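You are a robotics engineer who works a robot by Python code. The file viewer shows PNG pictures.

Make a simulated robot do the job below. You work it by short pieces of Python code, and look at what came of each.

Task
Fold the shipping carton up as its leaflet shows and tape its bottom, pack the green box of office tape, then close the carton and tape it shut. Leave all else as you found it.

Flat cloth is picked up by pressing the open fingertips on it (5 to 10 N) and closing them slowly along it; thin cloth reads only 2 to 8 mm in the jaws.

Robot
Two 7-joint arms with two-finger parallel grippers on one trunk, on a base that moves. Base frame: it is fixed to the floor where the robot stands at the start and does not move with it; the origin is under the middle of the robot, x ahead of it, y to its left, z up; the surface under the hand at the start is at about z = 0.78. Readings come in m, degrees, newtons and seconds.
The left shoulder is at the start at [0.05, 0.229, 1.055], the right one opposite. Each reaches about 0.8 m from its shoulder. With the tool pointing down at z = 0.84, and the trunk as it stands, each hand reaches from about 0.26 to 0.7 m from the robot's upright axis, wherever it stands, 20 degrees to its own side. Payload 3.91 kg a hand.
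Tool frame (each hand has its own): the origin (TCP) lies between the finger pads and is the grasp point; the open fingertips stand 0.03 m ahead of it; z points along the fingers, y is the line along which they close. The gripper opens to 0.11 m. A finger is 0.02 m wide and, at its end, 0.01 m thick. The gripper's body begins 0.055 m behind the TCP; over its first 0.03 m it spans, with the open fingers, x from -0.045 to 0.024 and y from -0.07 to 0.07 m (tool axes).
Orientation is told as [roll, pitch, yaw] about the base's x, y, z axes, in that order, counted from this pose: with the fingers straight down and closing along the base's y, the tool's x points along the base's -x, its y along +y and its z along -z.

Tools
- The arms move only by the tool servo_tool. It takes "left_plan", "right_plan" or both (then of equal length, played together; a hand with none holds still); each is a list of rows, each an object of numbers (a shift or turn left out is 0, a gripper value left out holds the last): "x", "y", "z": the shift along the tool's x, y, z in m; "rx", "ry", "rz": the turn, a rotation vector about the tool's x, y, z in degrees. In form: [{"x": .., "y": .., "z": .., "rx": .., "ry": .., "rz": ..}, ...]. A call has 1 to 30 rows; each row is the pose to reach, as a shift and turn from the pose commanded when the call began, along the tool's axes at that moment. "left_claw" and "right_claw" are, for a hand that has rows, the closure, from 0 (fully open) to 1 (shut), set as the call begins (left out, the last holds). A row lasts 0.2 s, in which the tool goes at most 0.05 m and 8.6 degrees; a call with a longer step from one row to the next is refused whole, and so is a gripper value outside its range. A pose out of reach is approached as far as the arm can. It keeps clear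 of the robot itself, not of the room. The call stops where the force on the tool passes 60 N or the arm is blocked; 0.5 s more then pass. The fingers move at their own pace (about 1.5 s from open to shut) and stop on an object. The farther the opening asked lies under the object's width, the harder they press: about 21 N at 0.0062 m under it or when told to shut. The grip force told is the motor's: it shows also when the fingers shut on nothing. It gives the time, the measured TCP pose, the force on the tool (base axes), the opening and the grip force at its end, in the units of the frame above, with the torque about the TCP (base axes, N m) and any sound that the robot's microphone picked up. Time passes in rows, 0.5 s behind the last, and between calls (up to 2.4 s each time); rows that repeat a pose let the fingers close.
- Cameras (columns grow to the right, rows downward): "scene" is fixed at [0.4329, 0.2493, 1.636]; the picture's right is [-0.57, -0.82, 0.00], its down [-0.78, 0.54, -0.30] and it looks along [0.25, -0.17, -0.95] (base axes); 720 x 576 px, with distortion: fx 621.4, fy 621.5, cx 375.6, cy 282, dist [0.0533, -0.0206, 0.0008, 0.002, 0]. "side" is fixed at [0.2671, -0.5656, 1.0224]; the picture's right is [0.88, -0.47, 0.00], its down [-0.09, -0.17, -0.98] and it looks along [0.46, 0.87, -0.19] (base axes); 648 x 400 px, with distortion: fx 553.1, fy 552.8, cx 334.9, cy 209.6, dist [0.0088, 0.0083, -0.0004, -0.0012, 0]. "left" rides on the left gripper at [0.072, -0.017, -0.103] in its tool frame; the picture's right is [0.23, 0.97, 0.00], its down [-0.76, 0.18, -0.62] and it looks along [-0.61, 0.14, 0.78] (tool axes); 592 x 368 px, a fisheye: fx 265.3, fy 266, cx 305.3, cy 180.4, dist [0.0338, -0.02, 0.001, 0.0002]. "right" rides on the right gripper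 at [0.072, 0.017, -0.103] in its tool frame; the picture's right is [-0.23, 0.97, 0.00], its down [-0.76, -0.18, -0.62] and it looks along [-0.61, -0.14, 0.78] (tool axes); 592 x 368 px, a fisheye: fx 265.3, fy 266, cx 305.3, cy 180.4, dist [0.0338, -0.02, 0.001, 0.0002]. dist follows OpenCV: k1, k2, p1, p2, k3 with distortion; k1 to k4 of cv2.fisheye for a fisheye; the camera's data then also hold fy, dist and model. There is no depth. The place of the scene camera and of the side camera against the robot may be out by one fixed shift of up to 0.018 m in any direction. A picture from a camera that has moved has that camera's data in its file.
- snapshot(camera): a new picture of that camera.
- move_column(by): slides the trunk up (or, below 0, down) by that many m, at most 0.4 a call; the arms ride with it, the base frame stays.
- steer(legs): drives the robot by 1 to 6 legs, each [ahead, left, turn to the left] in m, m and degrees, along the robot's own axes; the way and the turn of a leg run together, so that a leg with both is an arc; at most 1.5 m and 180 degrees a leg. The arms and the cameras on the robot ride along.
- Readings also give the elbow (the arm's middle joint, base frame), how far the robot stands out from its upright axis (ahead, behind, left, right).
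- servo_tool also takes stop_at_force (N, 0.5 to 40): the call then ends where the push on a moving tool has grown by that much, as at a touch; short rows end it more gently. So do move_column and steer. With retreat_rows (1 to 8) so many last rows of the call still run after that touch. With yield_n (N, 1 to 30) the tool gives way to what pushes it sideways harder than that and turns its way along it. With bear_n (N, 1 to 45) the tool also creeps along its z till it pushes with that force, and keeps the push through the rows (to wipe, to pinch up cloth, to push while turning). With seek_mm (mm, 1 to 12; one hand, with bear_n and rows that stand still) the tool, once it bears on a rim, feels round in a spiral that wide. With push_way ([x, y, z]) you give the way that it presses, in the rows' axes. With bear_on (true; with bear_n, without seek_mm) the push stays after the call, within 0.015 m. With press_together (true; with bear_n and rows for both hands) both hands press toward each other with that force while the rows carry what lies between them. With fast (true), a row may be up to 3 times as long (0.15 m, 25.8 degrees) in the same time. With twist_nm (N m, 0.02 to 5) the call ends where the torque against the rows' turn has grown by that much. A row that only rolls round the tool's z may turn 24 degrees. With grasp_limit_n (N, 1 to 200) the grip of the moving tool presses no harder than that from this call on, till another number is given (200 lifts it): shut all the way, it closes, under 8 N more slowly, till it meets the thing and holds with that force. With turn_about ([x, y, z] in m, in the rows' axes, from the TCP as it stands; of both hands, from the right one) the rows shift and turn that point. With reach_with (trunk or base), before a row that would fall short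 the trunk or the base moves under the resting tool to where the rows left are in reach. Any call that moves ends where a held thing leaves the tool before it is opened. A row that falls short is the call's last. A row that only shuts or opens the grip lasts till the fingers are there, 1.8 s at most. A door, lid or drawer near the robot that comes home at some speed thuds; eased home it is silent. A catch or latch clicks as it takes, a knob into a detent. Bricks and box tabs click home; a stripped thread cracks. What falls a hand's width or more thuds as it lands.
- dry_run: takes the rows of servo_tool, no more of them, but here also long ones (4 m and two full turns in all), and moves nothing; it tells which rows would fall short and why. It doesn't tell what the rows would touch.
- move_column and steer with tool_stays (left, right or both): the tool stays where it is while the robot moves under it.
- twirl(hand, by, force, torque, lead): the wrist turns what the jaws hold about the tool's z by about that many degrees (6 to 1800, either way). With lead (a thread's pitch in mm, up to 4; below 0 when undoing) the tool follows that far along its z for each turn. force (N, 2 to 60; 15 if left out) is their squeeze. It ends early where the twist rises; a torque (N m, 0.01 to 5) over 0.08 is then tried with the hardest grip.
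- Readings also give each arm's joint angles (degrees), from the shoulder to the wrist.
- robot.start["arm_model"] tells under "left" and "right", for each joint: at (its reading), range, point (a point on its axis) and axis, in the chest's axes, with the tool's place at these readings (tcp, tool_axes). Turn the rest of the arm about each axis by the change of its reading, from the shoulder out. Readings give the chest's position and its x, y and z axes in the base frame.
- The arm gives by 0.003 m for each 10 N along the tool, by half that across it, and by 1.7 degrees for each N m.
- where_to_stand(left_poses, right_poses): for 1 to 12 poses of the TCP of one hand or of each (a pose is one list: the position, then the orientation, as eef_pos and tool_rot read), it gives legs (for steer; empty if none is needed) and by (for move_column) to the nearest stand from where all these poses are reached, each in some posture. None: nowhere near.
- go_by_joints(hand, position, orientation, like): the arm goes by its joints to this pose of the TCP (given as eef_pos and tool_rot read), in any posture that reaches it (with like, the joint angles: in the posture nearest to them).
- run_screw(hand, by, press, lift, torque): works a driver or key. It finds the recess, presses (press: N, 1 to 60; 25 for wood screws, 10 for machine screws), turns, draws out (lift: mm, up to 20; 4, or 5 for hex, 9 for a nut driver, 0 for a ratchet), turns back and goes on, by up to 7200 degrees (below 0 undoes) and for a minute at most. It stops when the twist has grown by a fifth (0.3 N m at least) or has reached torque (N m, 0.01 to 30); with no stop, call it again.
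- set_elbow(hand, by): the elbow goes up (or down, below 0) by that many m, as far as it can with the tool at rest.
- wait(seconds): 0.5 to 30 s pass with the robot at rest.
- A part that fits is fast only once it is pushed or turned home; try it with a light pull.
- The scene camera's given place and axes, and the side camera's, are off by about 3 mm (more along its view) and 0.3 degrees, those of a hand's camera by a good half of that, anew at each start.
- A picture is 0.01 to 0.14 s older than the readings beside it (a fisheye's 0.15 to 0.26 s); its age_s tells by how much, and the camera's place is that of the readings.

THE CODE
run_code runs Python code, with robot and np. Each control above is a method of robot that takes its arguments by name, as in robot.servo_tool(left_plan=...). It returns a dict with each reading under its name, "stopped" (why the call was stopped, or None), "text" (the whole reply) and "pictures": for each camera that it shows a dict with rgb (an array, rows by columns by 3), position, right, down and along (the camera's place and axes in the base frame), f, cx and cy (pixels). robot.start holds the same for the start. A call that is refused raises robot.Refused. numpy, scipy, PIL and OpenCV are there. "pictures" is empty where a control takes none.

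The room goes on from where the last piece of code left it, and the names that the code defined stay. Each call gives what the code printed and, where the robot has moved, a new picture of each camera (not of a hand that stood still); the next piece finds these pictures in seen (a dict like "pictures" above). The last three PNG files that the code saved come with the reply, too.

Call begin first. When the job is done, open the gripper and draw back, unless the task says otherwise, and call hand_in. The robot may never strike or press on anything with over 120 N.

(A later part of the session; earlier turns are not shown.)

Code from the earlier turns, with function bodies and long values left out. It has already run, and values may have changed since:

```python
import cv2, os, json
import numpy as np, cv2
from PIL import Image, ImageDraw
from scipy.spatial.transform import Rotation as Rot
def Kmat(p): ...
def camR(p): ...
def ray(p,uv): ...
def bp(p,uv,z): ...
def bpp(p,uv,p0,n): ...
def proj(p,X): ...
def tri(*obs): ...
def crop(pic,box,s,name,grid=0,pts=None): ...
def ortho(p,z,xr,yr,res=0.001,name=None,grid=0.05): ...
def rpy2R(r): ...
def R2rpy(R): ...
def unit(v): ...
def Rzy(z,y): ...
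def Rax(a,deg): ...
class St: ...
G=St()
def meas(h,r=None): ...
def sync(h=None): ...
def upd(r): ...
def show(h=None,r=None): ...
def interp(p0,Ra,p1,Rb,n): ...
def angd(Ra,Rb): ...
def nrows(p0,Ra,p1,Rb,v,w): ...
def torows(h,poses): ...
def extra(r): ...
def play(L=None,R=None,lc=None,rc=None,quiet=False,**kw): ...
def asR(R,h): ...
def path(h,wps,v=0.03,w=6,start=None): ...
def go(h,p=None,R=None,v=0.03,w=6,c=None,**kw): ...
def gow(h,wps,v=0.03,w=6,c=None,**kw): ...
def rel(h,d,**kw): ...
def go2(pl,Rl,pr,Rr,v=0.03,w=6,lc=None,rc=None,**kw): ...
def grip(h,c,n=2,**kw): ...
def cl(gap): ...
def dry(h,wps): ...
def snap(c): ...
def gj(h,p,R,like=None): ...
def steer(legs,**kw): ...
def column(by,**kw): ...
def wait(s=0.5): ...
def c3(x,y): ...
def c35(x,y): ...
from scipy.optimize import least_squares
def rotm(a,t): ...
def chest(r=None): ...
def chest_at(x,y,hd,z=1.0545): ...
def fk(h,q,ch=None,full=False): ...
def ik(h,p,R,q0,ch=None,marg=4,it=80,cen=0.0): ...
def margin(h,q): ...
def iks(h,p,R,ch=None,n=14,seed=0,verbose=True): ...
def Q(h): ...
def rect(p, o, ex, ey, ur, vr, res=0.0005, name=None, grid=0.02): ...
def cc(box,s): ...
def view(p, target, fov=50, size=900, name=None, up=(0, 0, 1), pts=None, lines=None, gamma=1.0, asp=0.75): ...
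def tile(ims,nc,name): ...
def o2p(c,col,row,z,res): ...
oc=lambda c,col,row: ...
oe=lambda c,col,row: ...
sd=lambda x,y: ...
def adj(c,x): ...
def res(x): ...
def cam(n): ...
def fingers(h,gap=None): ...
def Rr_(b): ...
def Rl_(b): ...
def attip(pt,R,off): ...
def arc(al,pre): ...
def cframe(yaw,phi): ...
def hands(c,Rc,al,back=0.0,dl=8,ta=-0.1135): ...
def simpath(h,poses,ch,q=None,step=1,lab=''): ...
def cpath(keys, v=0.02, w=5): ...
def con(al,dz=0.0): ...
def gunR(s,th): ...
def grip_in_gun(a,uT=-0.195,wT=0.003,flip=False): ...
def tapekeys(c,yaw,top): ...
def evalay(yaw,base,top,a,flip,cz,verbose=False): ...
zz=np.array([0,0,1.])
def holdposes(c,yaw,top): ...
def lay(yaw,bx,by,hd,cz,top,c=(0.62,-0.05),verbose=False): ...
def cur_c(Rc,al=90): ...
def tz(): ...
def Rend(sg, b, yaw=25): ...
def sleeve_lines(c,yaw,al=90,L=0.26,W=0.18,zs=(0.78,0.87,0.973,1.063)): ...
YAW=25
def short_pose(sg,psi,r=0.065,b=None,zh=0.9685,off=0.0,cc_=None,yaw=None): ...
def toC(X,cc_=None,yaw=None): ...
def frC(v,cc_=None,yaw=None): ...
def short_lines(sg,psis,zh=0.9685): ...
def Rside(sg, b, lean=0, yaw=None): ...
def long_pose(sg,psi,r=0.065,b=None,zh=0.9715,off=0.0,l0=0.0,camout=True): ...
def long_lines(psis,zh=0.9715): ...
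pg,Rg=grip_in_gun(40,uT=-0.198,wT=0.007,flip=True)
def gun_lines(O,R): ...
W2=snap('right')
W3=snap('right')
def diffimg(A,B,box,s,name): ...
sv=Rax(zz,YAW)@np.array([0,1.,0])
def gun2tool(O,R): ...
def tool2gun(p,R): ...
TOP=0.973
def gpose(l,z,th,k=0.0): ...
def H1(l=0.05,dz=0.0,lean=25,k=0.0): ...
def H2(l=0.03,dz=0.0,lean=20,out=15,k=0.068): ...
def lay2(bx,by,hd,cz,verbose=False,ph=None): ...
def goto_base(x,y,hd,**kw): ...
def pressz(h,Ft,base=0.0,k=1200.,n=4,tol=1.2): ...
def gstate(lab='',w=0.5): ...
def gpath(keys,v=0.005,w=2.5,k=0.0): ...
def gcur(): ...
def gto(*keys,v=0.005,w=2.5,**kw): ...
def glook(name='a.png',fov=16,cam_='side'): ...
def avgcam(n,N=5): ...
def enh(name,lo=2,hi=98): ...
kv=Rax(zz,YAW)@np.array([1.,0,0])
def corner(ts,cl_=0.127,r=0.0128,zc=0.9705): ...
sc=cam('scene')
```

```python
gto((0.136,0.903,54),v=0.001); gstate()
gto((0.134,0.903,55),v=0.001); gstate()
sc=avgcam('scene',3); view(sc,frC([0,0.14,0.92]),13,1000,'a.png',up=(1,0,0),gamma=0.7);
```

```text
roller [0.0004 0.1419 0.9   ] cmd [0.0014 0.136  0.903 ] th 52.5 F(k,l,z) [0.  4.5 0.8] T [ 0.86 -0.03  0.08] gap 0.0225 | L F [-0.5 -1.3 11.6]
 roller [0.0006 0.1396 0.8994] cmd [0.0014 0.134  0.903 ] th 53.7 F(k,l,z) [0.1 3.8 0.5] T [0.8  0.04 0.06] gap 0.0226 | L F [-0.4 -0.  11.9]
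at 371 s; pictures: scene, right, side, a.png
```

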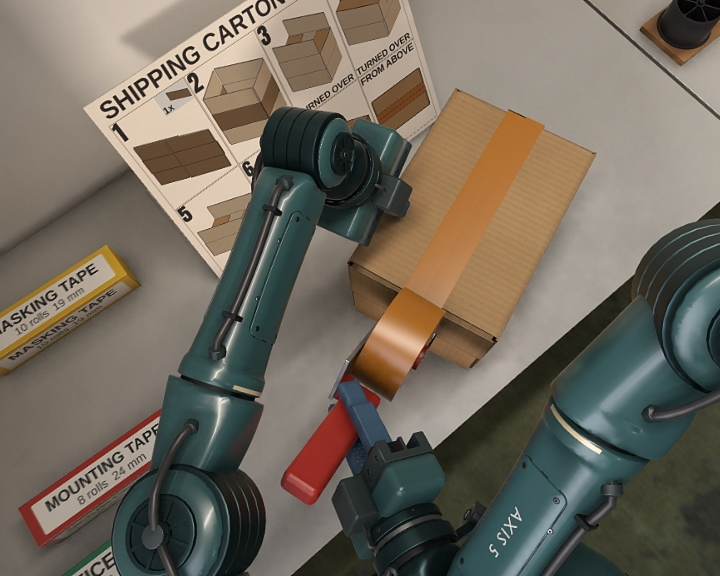

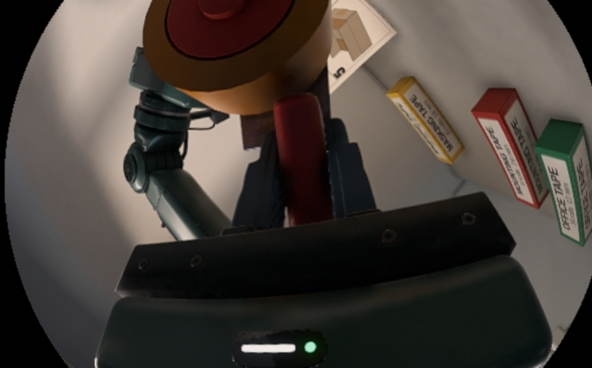

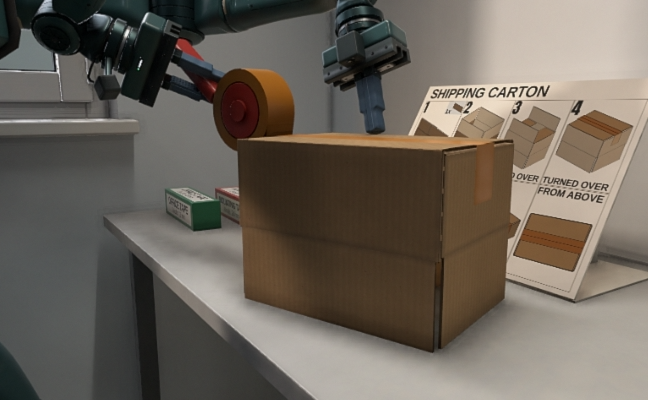

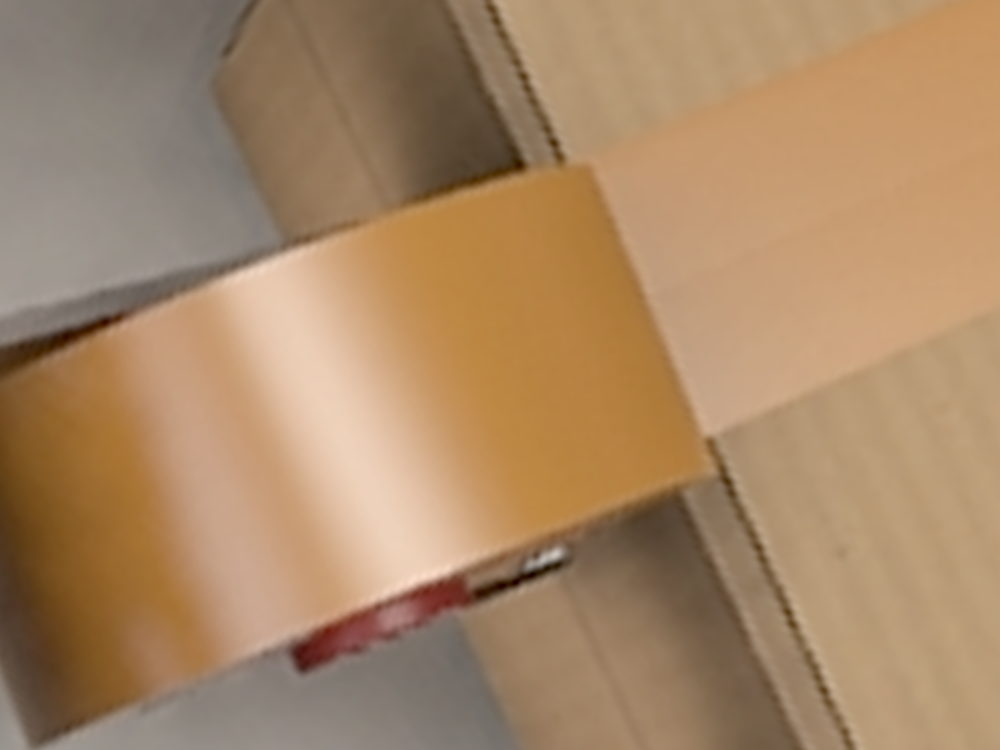

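```python
gto((0.1445,0.903,54),v=0.002); gstate()
diffimg(W2,snap('right'),(130,0,400,230),2.5,'b.png')
rel('left',[0,0,0.02],v=0.003,quiet=True); gstate('left off')
def lookpose(h,campos,target,roll_up):
    # tool pose so that the camera at campos sees target about 20 deg above picture centre
    d=unit(np.array(target)-campos); x0=np.array(roll_up,float); x0=unit(x0-d*(x0@d))
    a_=np.radians(16); z=np.cos(a_)*d+np.sin(a_)*x0; x=np.cos(a_)*x0-np.sin(a_)*d
    R=np.array([x,np.cross(z,x),z]).T; off=np.array([0.072,-0.017 if h=='left' else 0.017,-0.103])
    return np.array(campos)-R@off,R
tgt=frC([0,0.135,0.93])
for cp in (frC([0.20,0.22,1.08]),frC([0.18,0.24,1.10]),frC([0.20,0.19,1.10])):
    p_,R_=lookpose('left',cp,tgt,kv+zz); q,e,a_=ik('left',p_,R_,Q('left'),cen=8); print(toC(p_).round(3),R2rpy(R_).round(0),q.round(0),round(e,3),[toC(x).round(2) for x in fk('left',q,None,True)[2][[3,5]]])
```

```text
roller [0.001  0.1451 0.9038] cmd [0.0014 0.1445 0.903 ] th 54.2 F(k,l,z) [ 0.1  0.3 -0.3] T [ 0.29  0.04 -0.02] gap 0.0227 | L F [-0.7 -0.2 11.6]
left off roller [-0.0008  0.1444  0.9036] cmd [0.0014 0.1445 0.903 ] th 54.1 F(k,l,z) [ 0.3 -0.4  0.1] T [ 0.32  0.06 -0.01] gap 0.0227 | L F [ 0.   0.1 -0.7]
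[0.099 0.224 1.003] [ 58.  40. 130.] [  41.   22.  -21.   92.  101.  -98. -168.] 0.06 [array([0.03, 0.57, 0.96]), array([0.18, 0.36, 1.11])]
[0.079 0.232 1.024] [ 54.  29. 143.] [  42.   31.  -28.   94.  100.  -87. -168.] 0.028 [array([0.05, 0.61, 0.98]), array([0.18, 0.38, 1.1 ])]
[0.104 0.209 1.019] [ 53.  34. 123.] [  48.   11.  -16.   89.   90. -111. -168.] 0.072 [array([0.03, 0.51, 0.98]), array([0.18, 0.32, 1.17])]
at 375 s; pictures: scene, right, left, side, b.png
```

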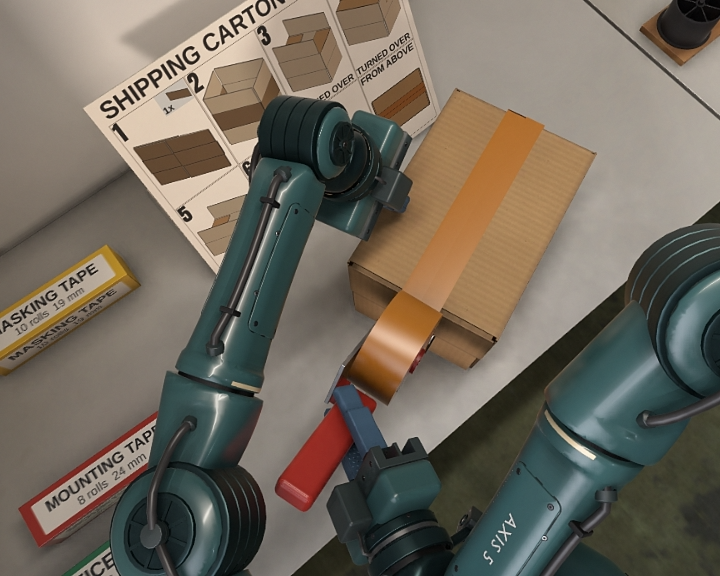

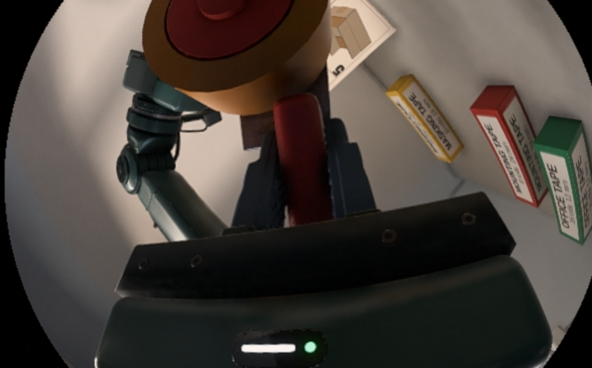

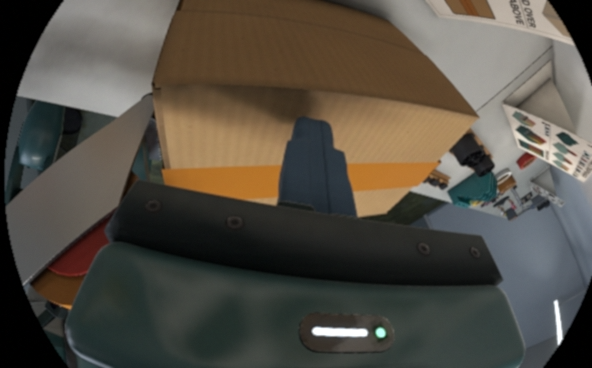

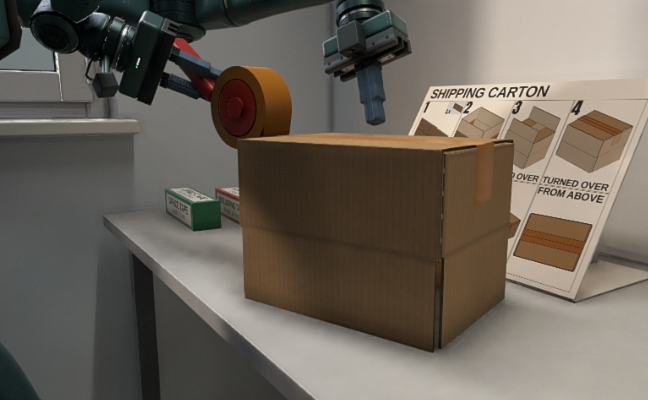

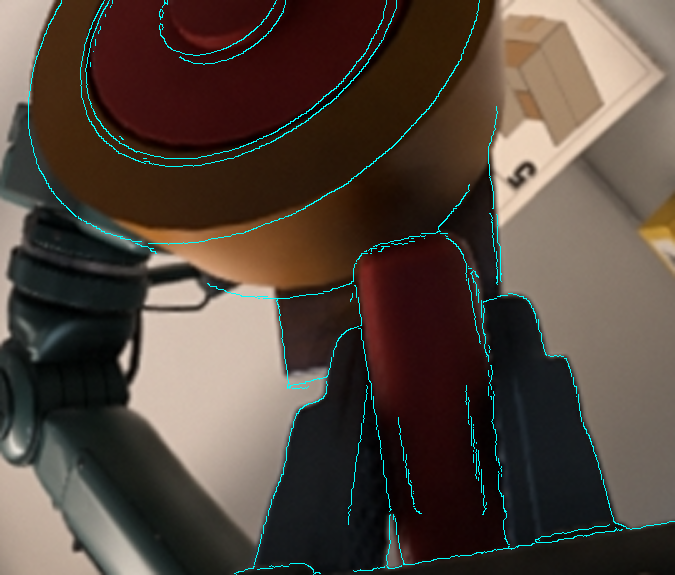

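```python
wps=[H2(0.06,0.05,k=0.11),H2(0.20,0.035,k=0.12)]
dry('left',wps)
gow('left',wps,v=0.015,c=0.0); gstate(); print(G.last['left_elbow'])
Lc=avgcam('left',3); view(Lc,frC([0,0.14,0.93]),40,900,'a.png',gamma=0.7);
```

```text
every row is in reach
L p [0.6399, 0.2205, 1.0368] rpy [19.3, -15.0, -155.1] F [-0.3, -0.4, -0.5] T [-0.01, 0.0, 0.01] gap 0.11 gf 0.1 J [85.4, 30.8, -75.2, 79.6, 100.9, -84.3, -95.9]
 roller [-0.0006  0.1442  0.9035] cmd [0.0014 0.1445 0.903 ] th 54.1 F(k,l,z) [ 0.2 -0.4 -0.7] T [ 0.3   0.01 -0.03] gap 0.0225 | L F [ 0.6 -0.2  0.4]
[0.4751, 0.5279, 1.1515]
at 379 s; pictures: scene, left, side, a.png
```

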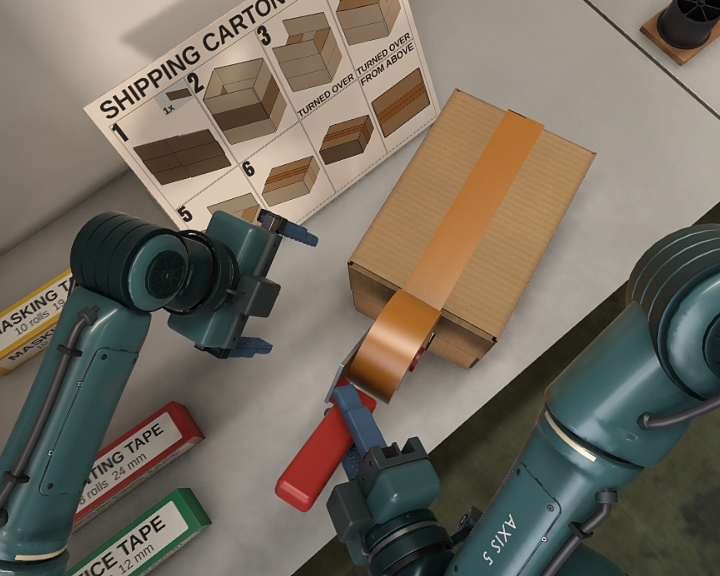

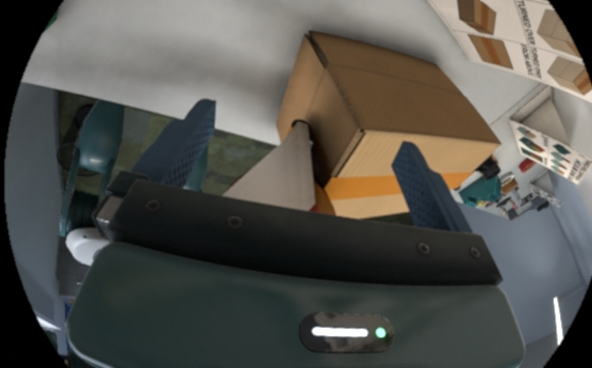

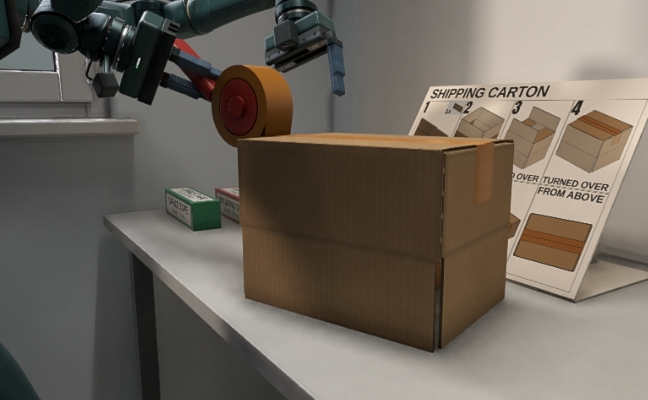

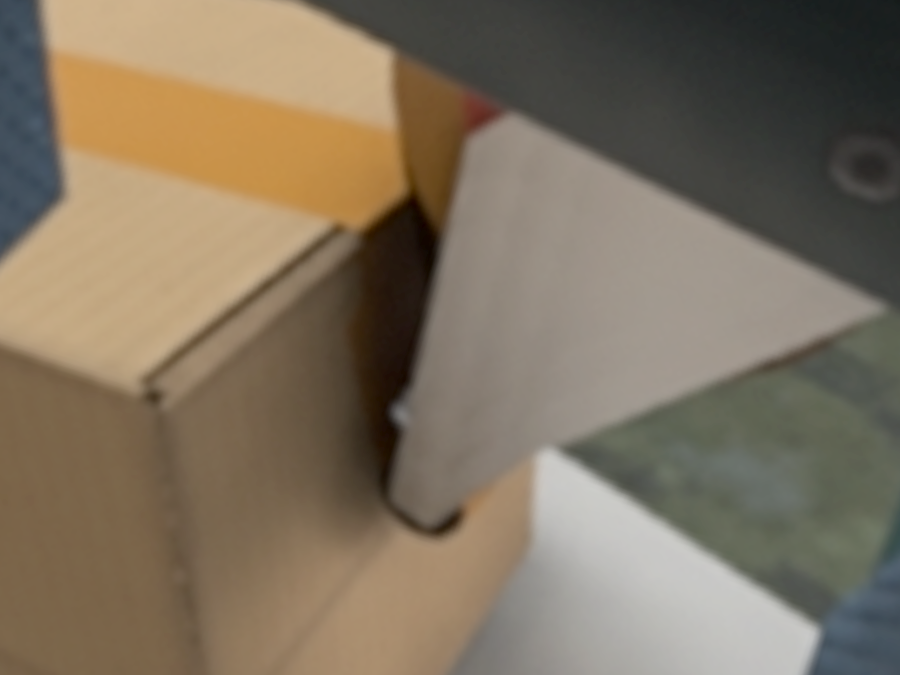

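```python
def wallB_lines(lw=0.131):
    return [(frC([k_,lw,0.97]),frC([k_,lw,0.87])) for k_ in (0.024,-0.024,0.0915)]
view(Lc,frC([0.02,0.135,0.93]),28,800,'a.png',gamma=0.55,lines=wallB_lines())
p_,R_=H2(0.165,-0.03,k=0.135,lean=5,out=25)
dry('left',[(p_,R_)])
gow('left',[H2(0.18,0.035,k=0.15,lean=10,out=22),H2(0.175,-0.03,k=0.14,lean=8,out=25)],v=0.012); print(toC(G.pics['left']['position']))
Lc=avgcam('left',3); view(Lc,frC([0.02,0.135,0.93]),36,900,'b.png',gamma=0.55); view(Lc,frC([0.02,0.135,0.93]),36,900,'c.png',gamma=0.55,lines=wallB_lines());
```

```text
every row is in reach
L p [0.6763, 0.2012, 0.9702] rpy [7.2, -24.9, -155.2] F [-0.2, 0.2, 0.0] T [-0.01, -0.01, 0.02] gap 0.11 gf 0.1 J [84.4, 11.3, -80.8, 41.9, 105.7, -95.6, -113.8]
[0.2231 0.2615 1.1063]
at 382 s; pictures: scene, left, side, a.png, b.png, c.png
```

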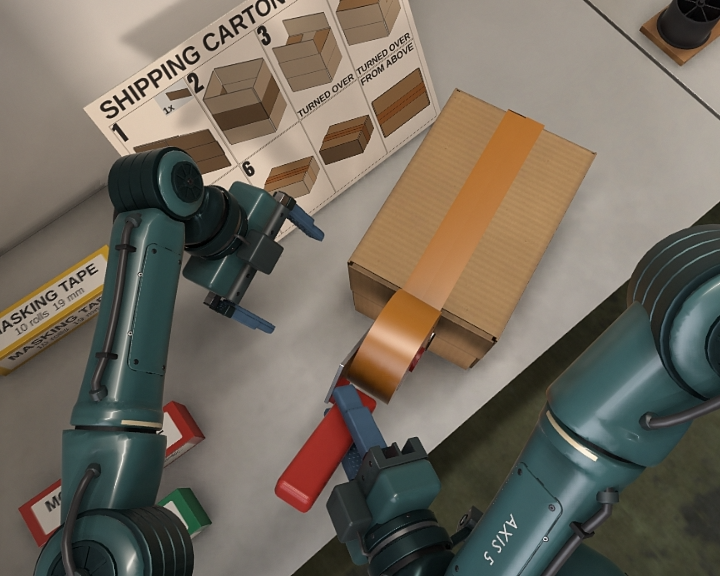

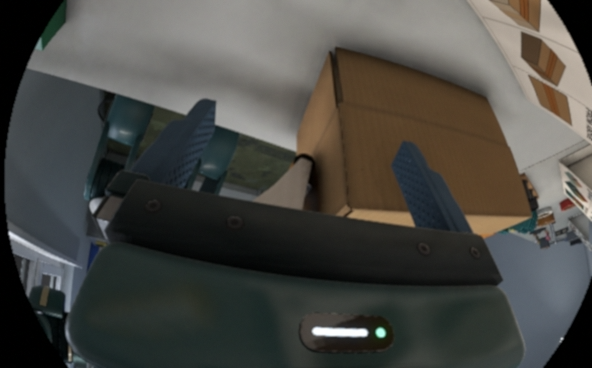

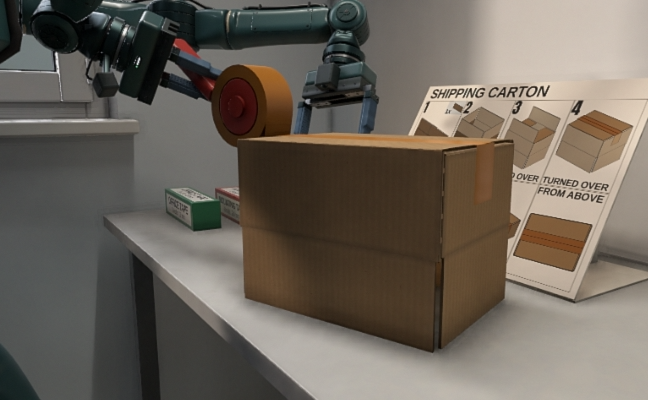

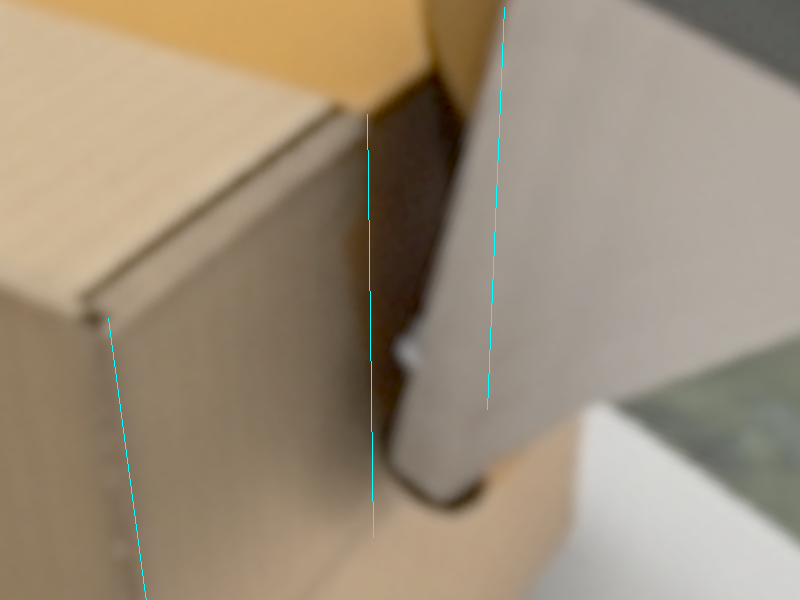

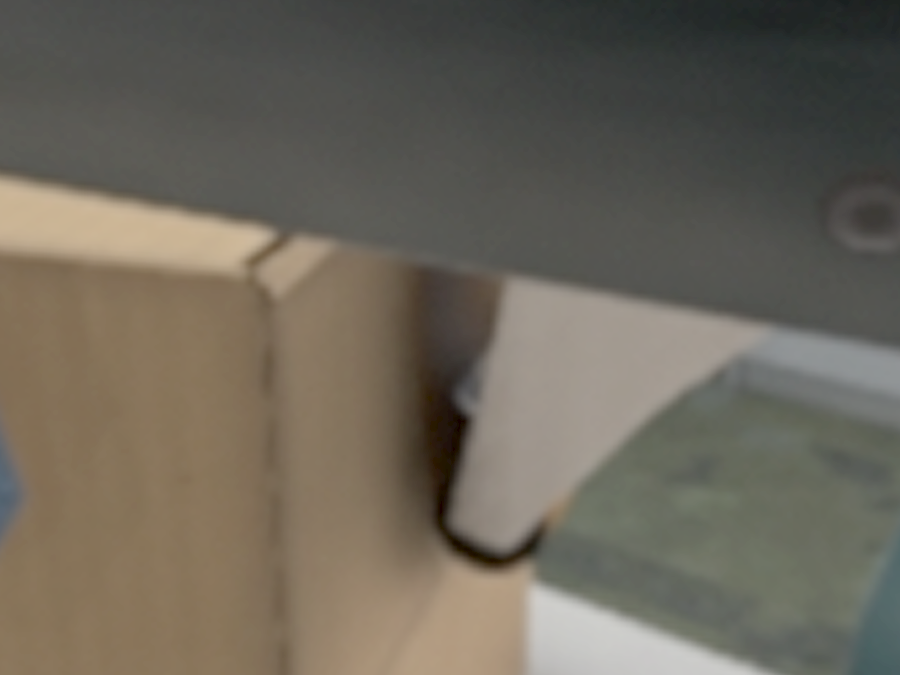

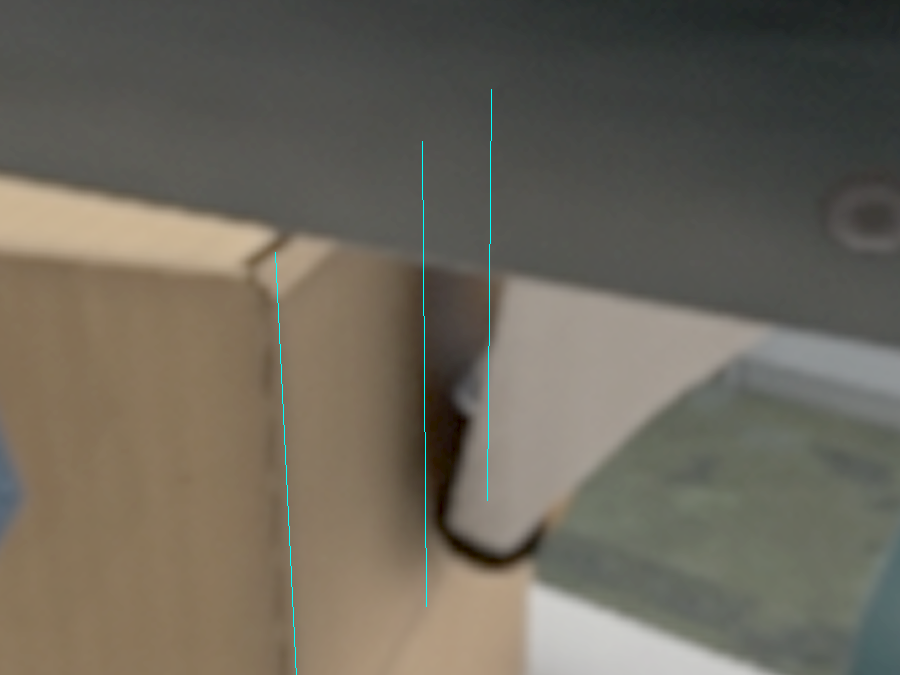

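```python
from scipy.ndimage import map_coordinates, gaussian_filter
def toolcam(c,h='right'):
    # camera in tool frame (nominal)
    q=dict(c); sg=1 if h=='right' else -1
    q['position']=np.array([0.072,0.017*sg,-0.103]); p_,R_=meas(h)
    for k in('right','down','along'): q[k]=R_.T@c[k]
    return q
Wn=avgcam('right',4); TC=toolcam(Wn); print(TC['right'],TC['down'],TC['along'])
def ringpts(img):
    a_=img.astype(float); red=gaussian_filter(a_[...,1]/(a_[...,0]+8),0.6); pts=[]
    c_=np.array([222.,10.])
    for t in np.radians(np.arange(-5,186,4)):
        d=np.array([np.cos(t),np.sin(t)]); rs=np.arange(28,85,0.25); uv=c_+rs[:,None]*d
        if uv[:,1].min()<1: continue
        v=map_coordinates(red,[uv[:,1],uv[:,0]],order=1); lo=np.median(v[:20]); 
        i=np.argmax(v>lo+0.16)
        if i>0: pts.append(uv[i])
    return np.array(pts)
pA=ringpts(W2['rgb']); pB=ringpts(Wn['rgb'])
GC=np.array([-0.192,0.031,0.0])
def ringres(pts,rv,x0=(0,0,0)):
    Rs=Rot.from_rotvec(np.radians(rv)).as_matrix(); hub=GC+Rs@(np.array([-0.105+x0[0],0.060+x0[1],0.025])-GC); nrm=Rs[:,2]
    X=bpp(TC,pts,Rg.T@(hub-pg),Rg.T@nrm); return (np.linalg.norm(X-Rg.T@(hub-pg),axis=1)-(0.038+x0[2]))*1000
s0=least_squares(lambda x:ringres(pA,[0,0,0],x/1000),[0,0,0.],loss='soft_l1',f_scale=0.3); X0r=s0.x/1000; print(s0.x,np.std(s0.fun))
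def slipfit(img):
    pts=ringpts(img); s1=least_squares(lambda x:np.r_[ringres(pts,x,X0r),x[0]*0.2],[0,0,0.],loss='soft_l1',f_scale=0.3); print('slip about u,n,w',s1.x.round(2),'rms',np.std(s1.fun).round(2)); return s1.x
rv=slipfit(Wn['rgb']); slipfit(W3['rgb'])
Rs=Rot.from_rotvec(np.radians(rv)).as_matrix(); print('roller shift (u,n,w)',GC+Rs@(-GC))
tile([crop(W2,(130,0,400,170),2.5,'a.png',pts=pA),crop(Wn,(130,0,400,170),2.5,'a.png',pts=pB)],2,'a.png')
```

```text
[-0.227   0.9739  0.0016] [-0.7626 -0.1769 -0.6222] [-0.6055 -0.1424  0.7829]
[ 0.4414 -1.9986  0.0048] 0.14374531542768418
slip about u,n,w [-0.62 -2.8  -2.14] rms 0.54
slip about u,n,w [-0.14 -0.03  0.08] rms 0.09
roller shift (u,n,w) [-0.0015 -0.0071  0.0097]
at 382 s; pictures: a.png
```

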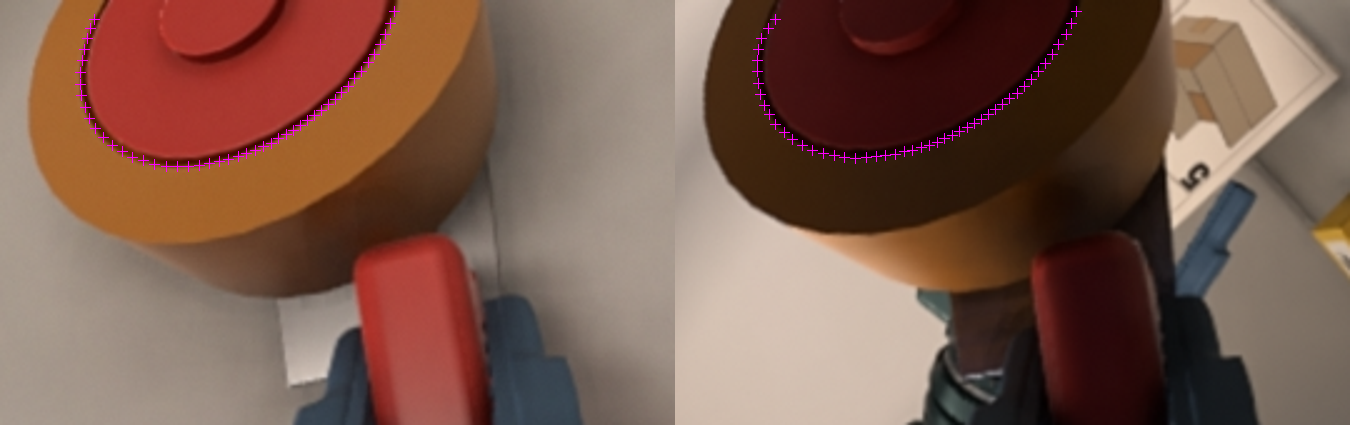

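```python
pg0,Rg0=pg.copy(),Rg.copy()
def setslip(rv):
    global pg,Rg
    Rs=Rot.from_rotvec(np.radians(rv)).as_matrix()
    # old-frame point X_old = GC+Rs(X_new-GC)
    pg=GC+Rs.T@(pg0-GC); Rg=Rs.T@Rg0
def gun_lines2(O,R):
    T=lambda u,n,w:O+R@np.array([u,n,w]); L=gun_lines(O,R)
    return L+[(T(-0.184,0.018,-0.027),T(-0.184,0.073,-0.027))]
sc=avgcam('scene',3); sd_=avgcam('side',3); ims=[]
for rv_ in (np.zeros(3),rv):
    setslip(rv_); O_,R_=tool2gun(*meas('right')); print(toC(O_))
    for c,tg,fv,up in ((sc,O_+[-0.04,0.08,0.1],22,(1,0,0)),(Lc,O_,30,(0,0,1)),(sd_,O_+[-0.03,0.06,0.1],14,(0,0,1))):
        view(c,tg,fv,480,'t.png',up=up,lines=gun_lines2(O_,R_),gamma=0.7,asp=0.9); ims.append(Image.open('t.png').copy())
tile(ims,3,'a.png'); os.remove('t.png')
```

```text
[-0.0004  0.1443  0.9039]
[-0.0101  0.1497  0.899 ]
at 382 s; pictures: a.png
```

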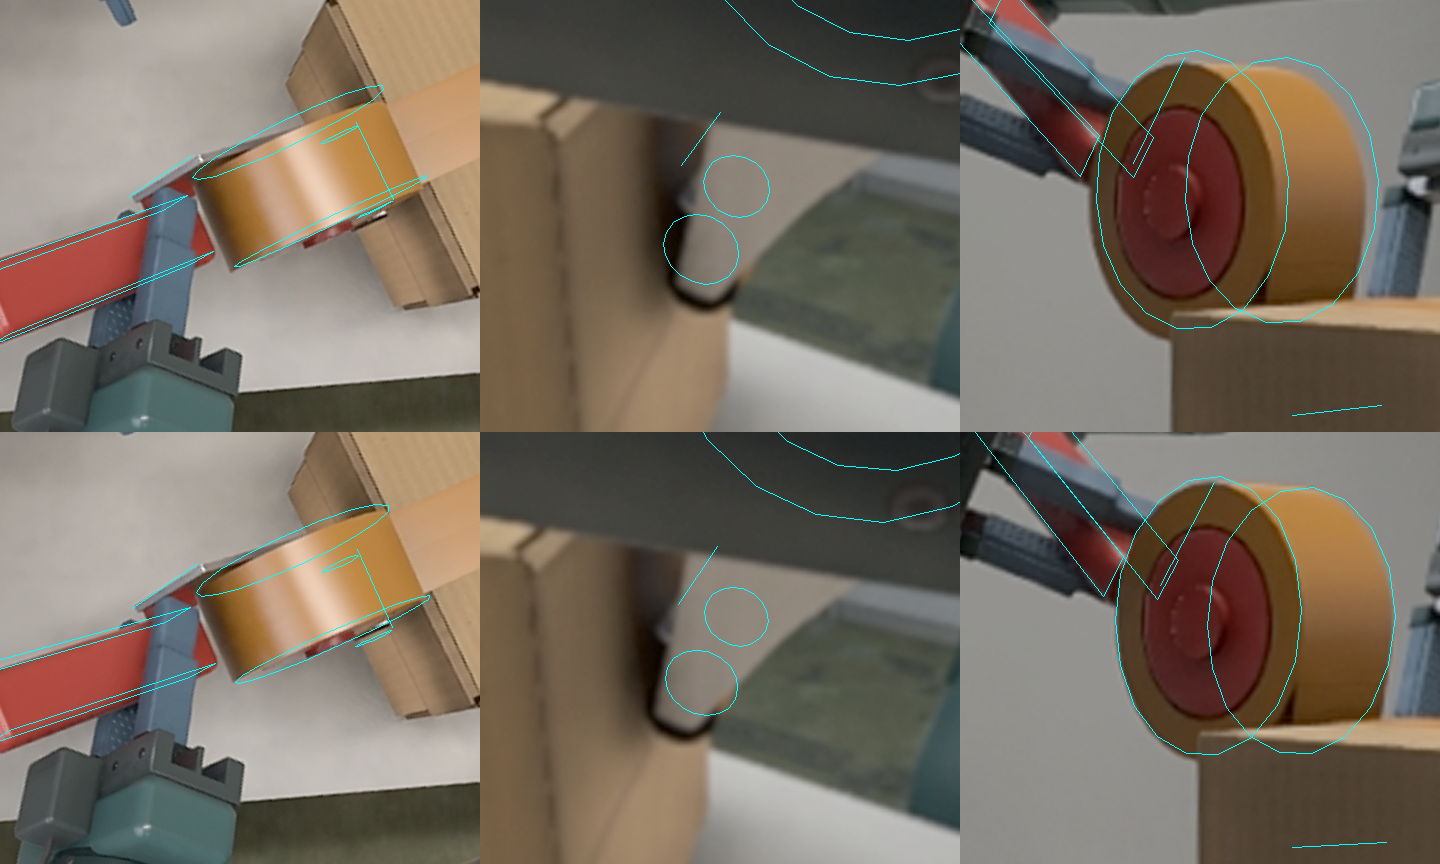

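```python
go('left',*H2(0.20,0.01,k=0.115,lean=5,out=28),v=0.012,quiet=True)
La=avgcam('left',3); print(toC(La['position'])); view(La,frC([0.02,0.135,0.935]),34,700,'t.png',gamma=0.5,asp=1); i1=Image.open('t.png').copy()
rel('right',0.008*sv,v=0.002,quiet=True); gstate()
Lb=avgcam('left',3); view(Lb,frC([0.02,0.135,0.935]),34,700,'t.png',gamma=0.5,asp=1); i2=Image.open('t.png').copy()
os.remove('t.png'); tile([i1,i2],2,'a.png')
```

```text
[0.2419 0.2262 1.065 ]
 roller [-0.0078  0.1573  0.8991] cmd [-0.0083  0.1579  0.8982] th 52.0 F(k,l,z) [-0.2  0.1  0.2] T [0.33 0.03 0.01] gap 0.0225 | L F [ 0.2 -0.3  0.7]
at 386 s; pictures: scene, right, left, side, a.png
```

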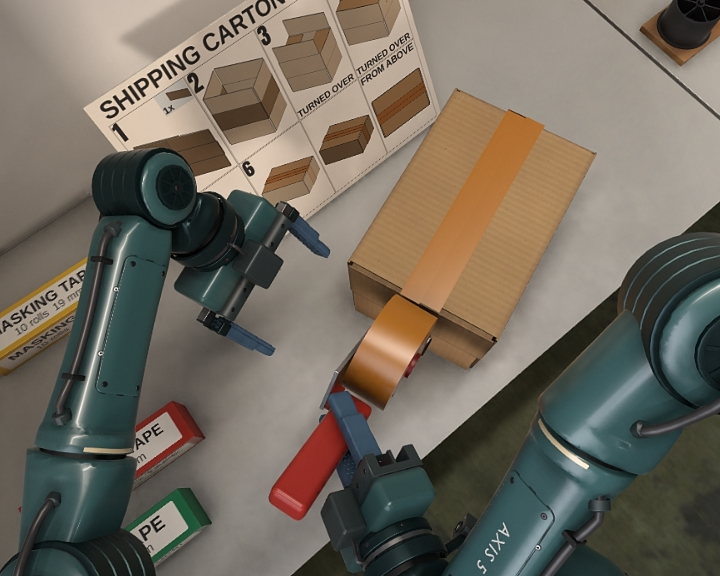

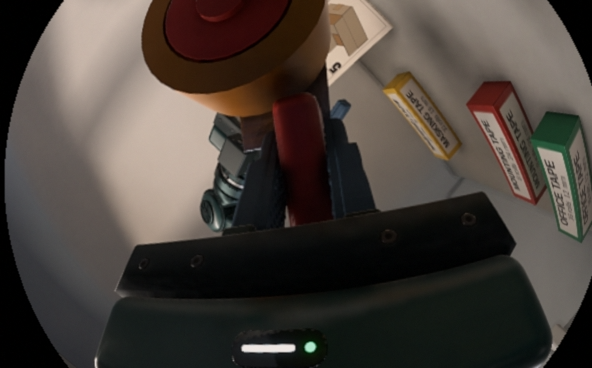

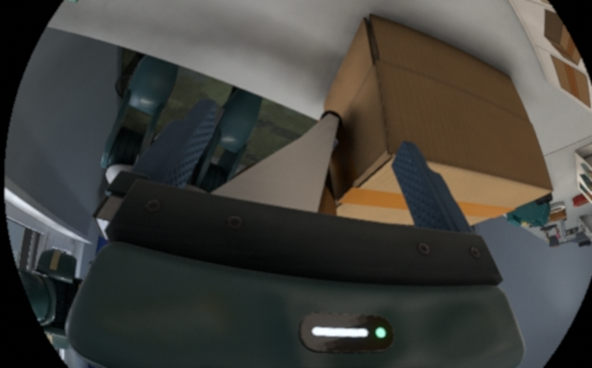

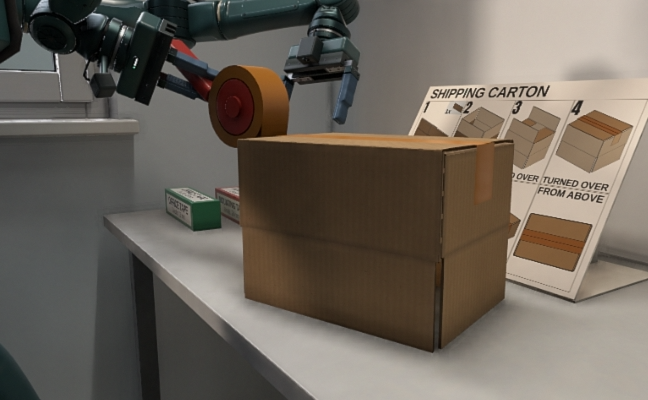

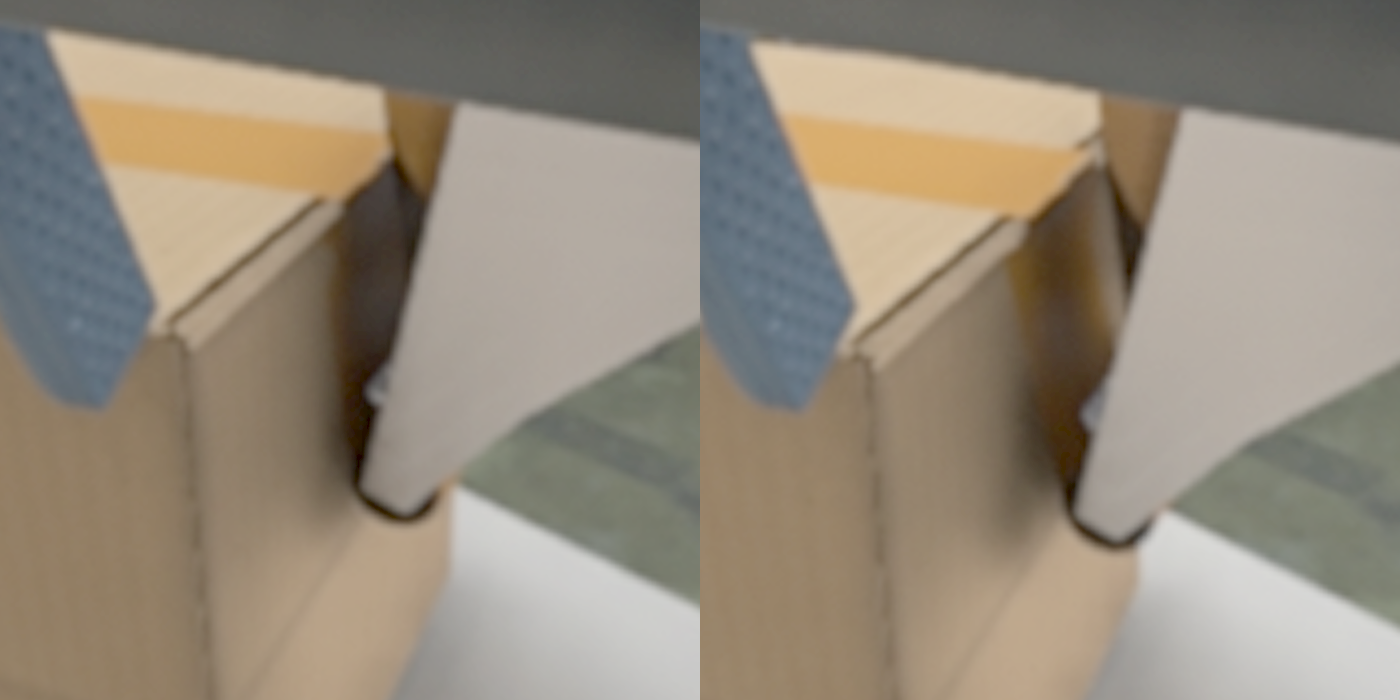

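```python
def lay3(bx,by,hd,cz,th=78,verbose=False,Hs=None):
    ch=chest_at(bx,by,hd,cz); sc_=[]; q=Q('right'); wrx=9
    for l,z,t in [(0.155,TOP-0.07,52),(0.145,TOP-0.02,th),(0.142,TOP-0.07,th),(0.144,TOP-0.07,32)]:
        q,e,a_=ik('right',*gpose(l,z,t),q,ch,cen=10,it=24,marg=0); P_=fk('right',q,ch,True)[2]
        sc_.append(min(margin('right',q),q[3]-15)-1000*e-a_); wr=ch[1].T@(P_[5]-ch[0]); wrx=min(wrx,wr[0])
        if verbose: print('  R',q.round(0),round(e,3),'wr',wr.round(2),'el',P_[3].round(2))
    q=Q('left'); ey=0
    for p,R in Hs or [H2(0.10,0.0,lean=30,out=15)]:
        q,e,a_=ik('left',p,R,q,ch,cen=10,it=24,marg=0); P_=fk('left',q,ch,True)[2]; ey=max(ey,P_[3][1])
        sc_.append(min(margin('left',q),q[3]-15)-1000*e-a_)
        if verbose: print('  L',q.round(0),round(e,3),'wr',P_[5].round(2),'el',P_[3].round(2),toC(P_[3]).round(2))
    return min(sc_),wrx,ey
out=[]
for bx in (0.0,0.03,0.06,0.09,0.12):
    for by in (0.18,0.22,0.26,0.30,0.34):
        for hd in (-20,-10,0,10):
            for cz in (1.0,1.08,1.16): out.append((*lay3(bx,by,hd,cz),bx,by,hd,cz))
out=[r for r in out if r[1]>0.19]
out.sort(key=lambda r:-r[0])
for r in out[:10]: print(np.round(r,2))
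lay3(*out[0][3:],verbose=True)
```

```text
[ 15.61   0.25   0.42   0.03   0.34 -20.     1.  ]
[ 14.72   0.22   0.45   0.06   0.34 -20.     1.  ]
[ 12.49   0.22   0.42   0.06   0.3  -10.     1.  ]
[ 12.27   0.23   0.43   0.03   0.3  -20.     1.  ]
[ 11.96   0.27   0.41   0.     0.34 -20.     1.16]
[ 11.68   0.26   0.42   0.     0.3  -20.     1.08]
[ 11.35   0.26   0.39   0.     0.3  -20.     1.  ]
[ 11.22   0.26   0.43   0.     0.3  -20.     1.16]
[ 11.04   0.25   0.44   0.03   0.34 -20.     1.08]
[ 10.8    0.24   0.39   0.03   0.26 -10.     1.  ]
  R [125.  13. -98. 115.  50. -79.  40.] 0.0 wr [0.29 0.02 0.11] el [ 0.22 -0.03  1.17]
  R [ 126.   -1. -106.  118.   37.  -94.   38.] 0.0 wr [0.25 0.06 0.04] el [0.25 0.05 1.18]
  R [ 119.   -3. -110.  118.   29.  -98.   41.] 0.0 wr [ 0.25  0.06 -0.01] el [0.27 0.05 1.14]
  R [116.  25. -85. 106.  63. -71.  28.] 0.0 wr [ 0.36 -0.05  0.18] el [ 0.2  -0.09  1.13]
  L [101.   0. -71.  31.  99. -83. -99.] 0.0 wr [0.63 0.21 1.16] el [0.43 0.42 1.06] [0.03 0.48 1.06]
at 386 s; pictures: none, as the robot has not moved
```

```python
def H3(l=0.10,dz=0.0,lean=25,out=15,k=0.07):
    p_,R_=H2(l,dz,lean,out,k); s=Rax(zz,YAW)@np.array([0,1.,0]); e=R_[:,1]*np.sign(R_[:,1]@s)
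    tip=p_+0.03*R_[:,2]; low=0.01*abs(R_[2,0])
    return p_+0.055*e+low*zz,R_
for b_ in ((0.05,0.27,-10,1.17),(0.04,0.28,-15,1.17),(0.06,0.28,-10,1.12),(0.05,0.30,-15,1.2)):
    print(b_,np.round(lay3(*b_,verbose=True,Hs=[H3(dz=0.03),H3()]),2))
```

```text
R [ 112.   -1. -117.  121.   36.  -95.   69.] 0.0 wr [ 0.25  0.03 -0.06] el [0.35 0.01 1.28]
  R [ 105.  -18. -123.  112.   31. -113.   57.] 0.0 wr [ 0.22  0.08 -0.13] el [0.36 0.09 1.24]
  R [  93.  -16. -127.  107.   20. -115.   54.] 0.0 wr [ 0.22  0.08 -0.18] el [0.37 0.09 1.18]
  R [101.  26. -98. 125.  35. -83.  56.] 0.0 wr [ 0.31 -0.05  0.01] el [ 0.32 -0.13  1.22]
  L [ 84.  14. -77.  65.  96. -75. -93.] 0.0 wr [0.62 0.24 1.18] el [0.45 0.49 1.14] [0.07 0.53 1.14]
  L [ 80.  14. -76.  65.  93. -73. -94.] 0.0 wr [0.62 0.24 1.15] el [0.45 0.49 1.12] [0.07 0.54 1.12]
(0.05, 0.27, -10, 1.17) [-0.15  0.22  0.49]
  R [ 109.   -2. -115.  117.   32.  -91.   64.] 0.0 wr [ 0.26  0.05 -0.06] el [ 0.32 -0.    1.27]
  R [ 100.  -16. -120.  109.   21. -110.   48.] 0.0 wr [ 0.22  0.09 -0.13] el [0.34 0.07 1.21]
  R [  83.  -11. -119.  104.    2. -112.   38.] 0.0 wr [ 0.23  0.09 -0.18] el [0.34 0.04 1.12]
  R [ 88.  22. -86. 120.  30. -84.  42.] 0.0 wr [ 0.33 -0.03  0.01] el [ 0.29 -0.13  1.16]
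  L [ 83.  19. -76.  67.  95. -74. -91.] 0.0 wr [0.62 0.24 1.18] el [0.46 0.49 1.14] [0.08 0.54 1.14]
  L [ 80.  19. -76.  67.  93. -73. -92.] 0.0 wr [0.62 0.24 1.15] el [0.45 0.49 1.12] [0.08 0.54 1.12]
(0.04, 0.28, -15, 1.17) [2.74 0.22 0.49]
  R [ 120.    3. -112.  125.   43.  -93.   67.] 0.0 wr [ 0.25  0.02 -0.01] el [0.34 0.   1.27]
  R [ 119.  -17. -120.  118.   42. -109.   61.] 0.0 wr [ 0.21  0.07 -0.08] el [0.34 0.11 1.25]
  R [ 108.  -18. -125.  115.   33. -113.   60.] 0.0 wr [ 0.21  0.07 -0.13] el [0.36 0.1  1.2 ]
  R [113.  28. -99. 127.  46. -80.  56.] 0.0 wr [ 0.3  -0.06  0.06] el [ 0.31 -0.13  1.23]
  L [ 89.  13. -76.  65.  98. -78. -90.] 0.0 wr [0.62 0.24 1.18] el [0.46 0.49 1.12] [0.08 0.53 1.12]
  L [ 85.  13. -76.  66.  96. -76. -91.] 0.0 wr [0.62 0.24 1.15] el [0.46 0.49 1.1 ] [0.08 0.53 1.1 ]
(0.06, 0.28, -10, 1.12) [1.78 0.21 0.49]
  R [ 106.    0. -119.  120.   27.  -93.   67.] 0.0 wr [ 0.26  0.03 -0.09] el [0.33 0.   1.28]
  R [  94.  -13. -124.  111.   15. -113.   49.] 0.0 wr [ 0.22  0.07 -0.16] el [0.35 0.07 1.21]
  R [  75.   -6. -120.  105.   -8. -112.   34.] 0.0 wr [ 0.22  0.07 -0.21] el [0.34 0.04 1.11]
  R [ 81.  26. -85. 123.  24. -84.  40.] 0.0 wr [ 0.32 -0.05 -0.02] el [ 0.28 -0.12  1.16]
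  L [ 81.  17. -78.  67.  93. -71. -90.] 0.0 wr [0.62 0.24 1.18] el [0.46 0.5  1.15] [0.09 0.54 1.15]
  L [ 77.  16. -77.  66.  90. -70. -92.] 0.0 wr [0.62 0.24 1.15] el [0.46 0.5  1.14] [0.08 0.54 1.14]
(0.05, 0.3, -15, 1.2) [1.85 0.22 0.5 ]
at 386 s; pictures: none, as the robot has not moved
```

```python
out=[]
for bx in (-0.03,0.0,0.03):
    for by in (0.25,0.28,0.31):
        for hd in (-20,-12,-4):
            for cz in (1.04,1.10): out.append((*lay3(bx,by,hd,cz,Hs=[H3(dz=0.03),H3()]),bx,by,hd,cz))
out.sort(key=lambda r:-r[0])
for r in out[:6]: print(np.round(r,2))
lay3(0.01,0.29,-14,1.07,verbose=True,Hs=[H3(dz=0.03),H3()])
go('left',*H3(dz=0.035),v=0.012,quiet=True); print(G.last['left_elbow'])
column(1.08-G.last['chest position'][2],tool_stays='both')
goto_base(0.01,0.29,-14,tool_stays='both'); gstate(); show(); print(G.last['left_elbow'],G.last['right_elbow'],G.last['stands out'])
dry('right',[gpose(0.155,0.93,65),gpose(0.143,0.953,78),gpose(0.142,0.90,78),gpose(0.143,0.90,30)]);
```

```text
[ 14.66   0.26   0.46   0.     0.31 -20.     1.04]
[ 14.02   0.29   0.44  -0.03   0.31 -20.     1.1 ]
[ 13.34   0.29   0.43  -0.03   0.31 -20.     1.04]
[ 12.95   0.26   0.47   0.     0.31 -20.     1.1 ]
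[ 12.43   0.24   0.49   0.03   0.31 -20.     1.04]
[ 12.33   0.27   0.44   0.     0.28 -12.     1.04]
  R [ 119.    6. -106.  114.   43.  -85.   51.] 0.0 wr [0.3  0.04 0.04] el [ 0.27 -0.02  1.22]
  R [ 118.  -10. -113.  111.   33. -101.   44.] 0.0 wr [ 0.26  0.09 -0.03] el [0.28 0.06 1.2 ]
  R [ 107.  -10. -116.  110.   24. -105.   44.] 0.0 wr [ 0.26  0.08 -0.08] el [0.3  0.05 1.15]
  R [108.  24. -88. 111.  50. -76.  39.] 0.0 wr [ 0.36 -0.04  0.11] el [ 0.25 -0.11  1.16]
  L [ 95.   9. -74.  47. 101. -85. -99.] 0.0 wr [0.62 0.24 1.18] el [0.42 0.46 1.1 ] [0.03 0.52 1.1 ]
  L [ 91.  10. -73.  50.  98. -82. -98.] 0.0 wr [0.62 0.24 1.15] el [0.42 0.46 1.08] [0.03 0.52 1.08]
[0.4774, 0.5049, 1.1362]
None [0.0988, 0.2085, 1.0815]
None [0.0185, 0.2954, -14.4] [0.0171, 0.2959, 1.0812]
 roller [-0.0086  0.1547  0.8986] cmd [-0.0086  0.1543  0.8985] th 51.8 F(k,l,z) [ 0.3 -1.1 -0.2] T [0.33 0.   0.02] gap 0.022 | L F [ 0.4 -0.2  0.2]
L p [0.6088, 0.1484, 1.0165] rpy [24.4, -15.2, -155.7] F [0.4, 0.0, 0.2] T [0.01, 0.04, 0.03] gap 0.11 gf 0.0 J [93.8, 9.5, -73.4, 48.7, 100.3, -84.0, -97.8]
R p [0.4861, 0.2366, 1.045] rpy [-64.8, -26.7, 68.3] F [0.7, -0.9, -4.3] T [0.3, 0.14, 0.02] gap 0.022 gf 21.3 J [120.7, 3.7, -108.0, 113.4, 46.6, -84.9, 53.6]
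[0.4288, 0.4585, 1.1077] [0.268, -0.0068, 1.235] [0.669, 0.295, 0.332, 0.296]
every row is in reach
at 393 s; pictures: scene, left, side
```

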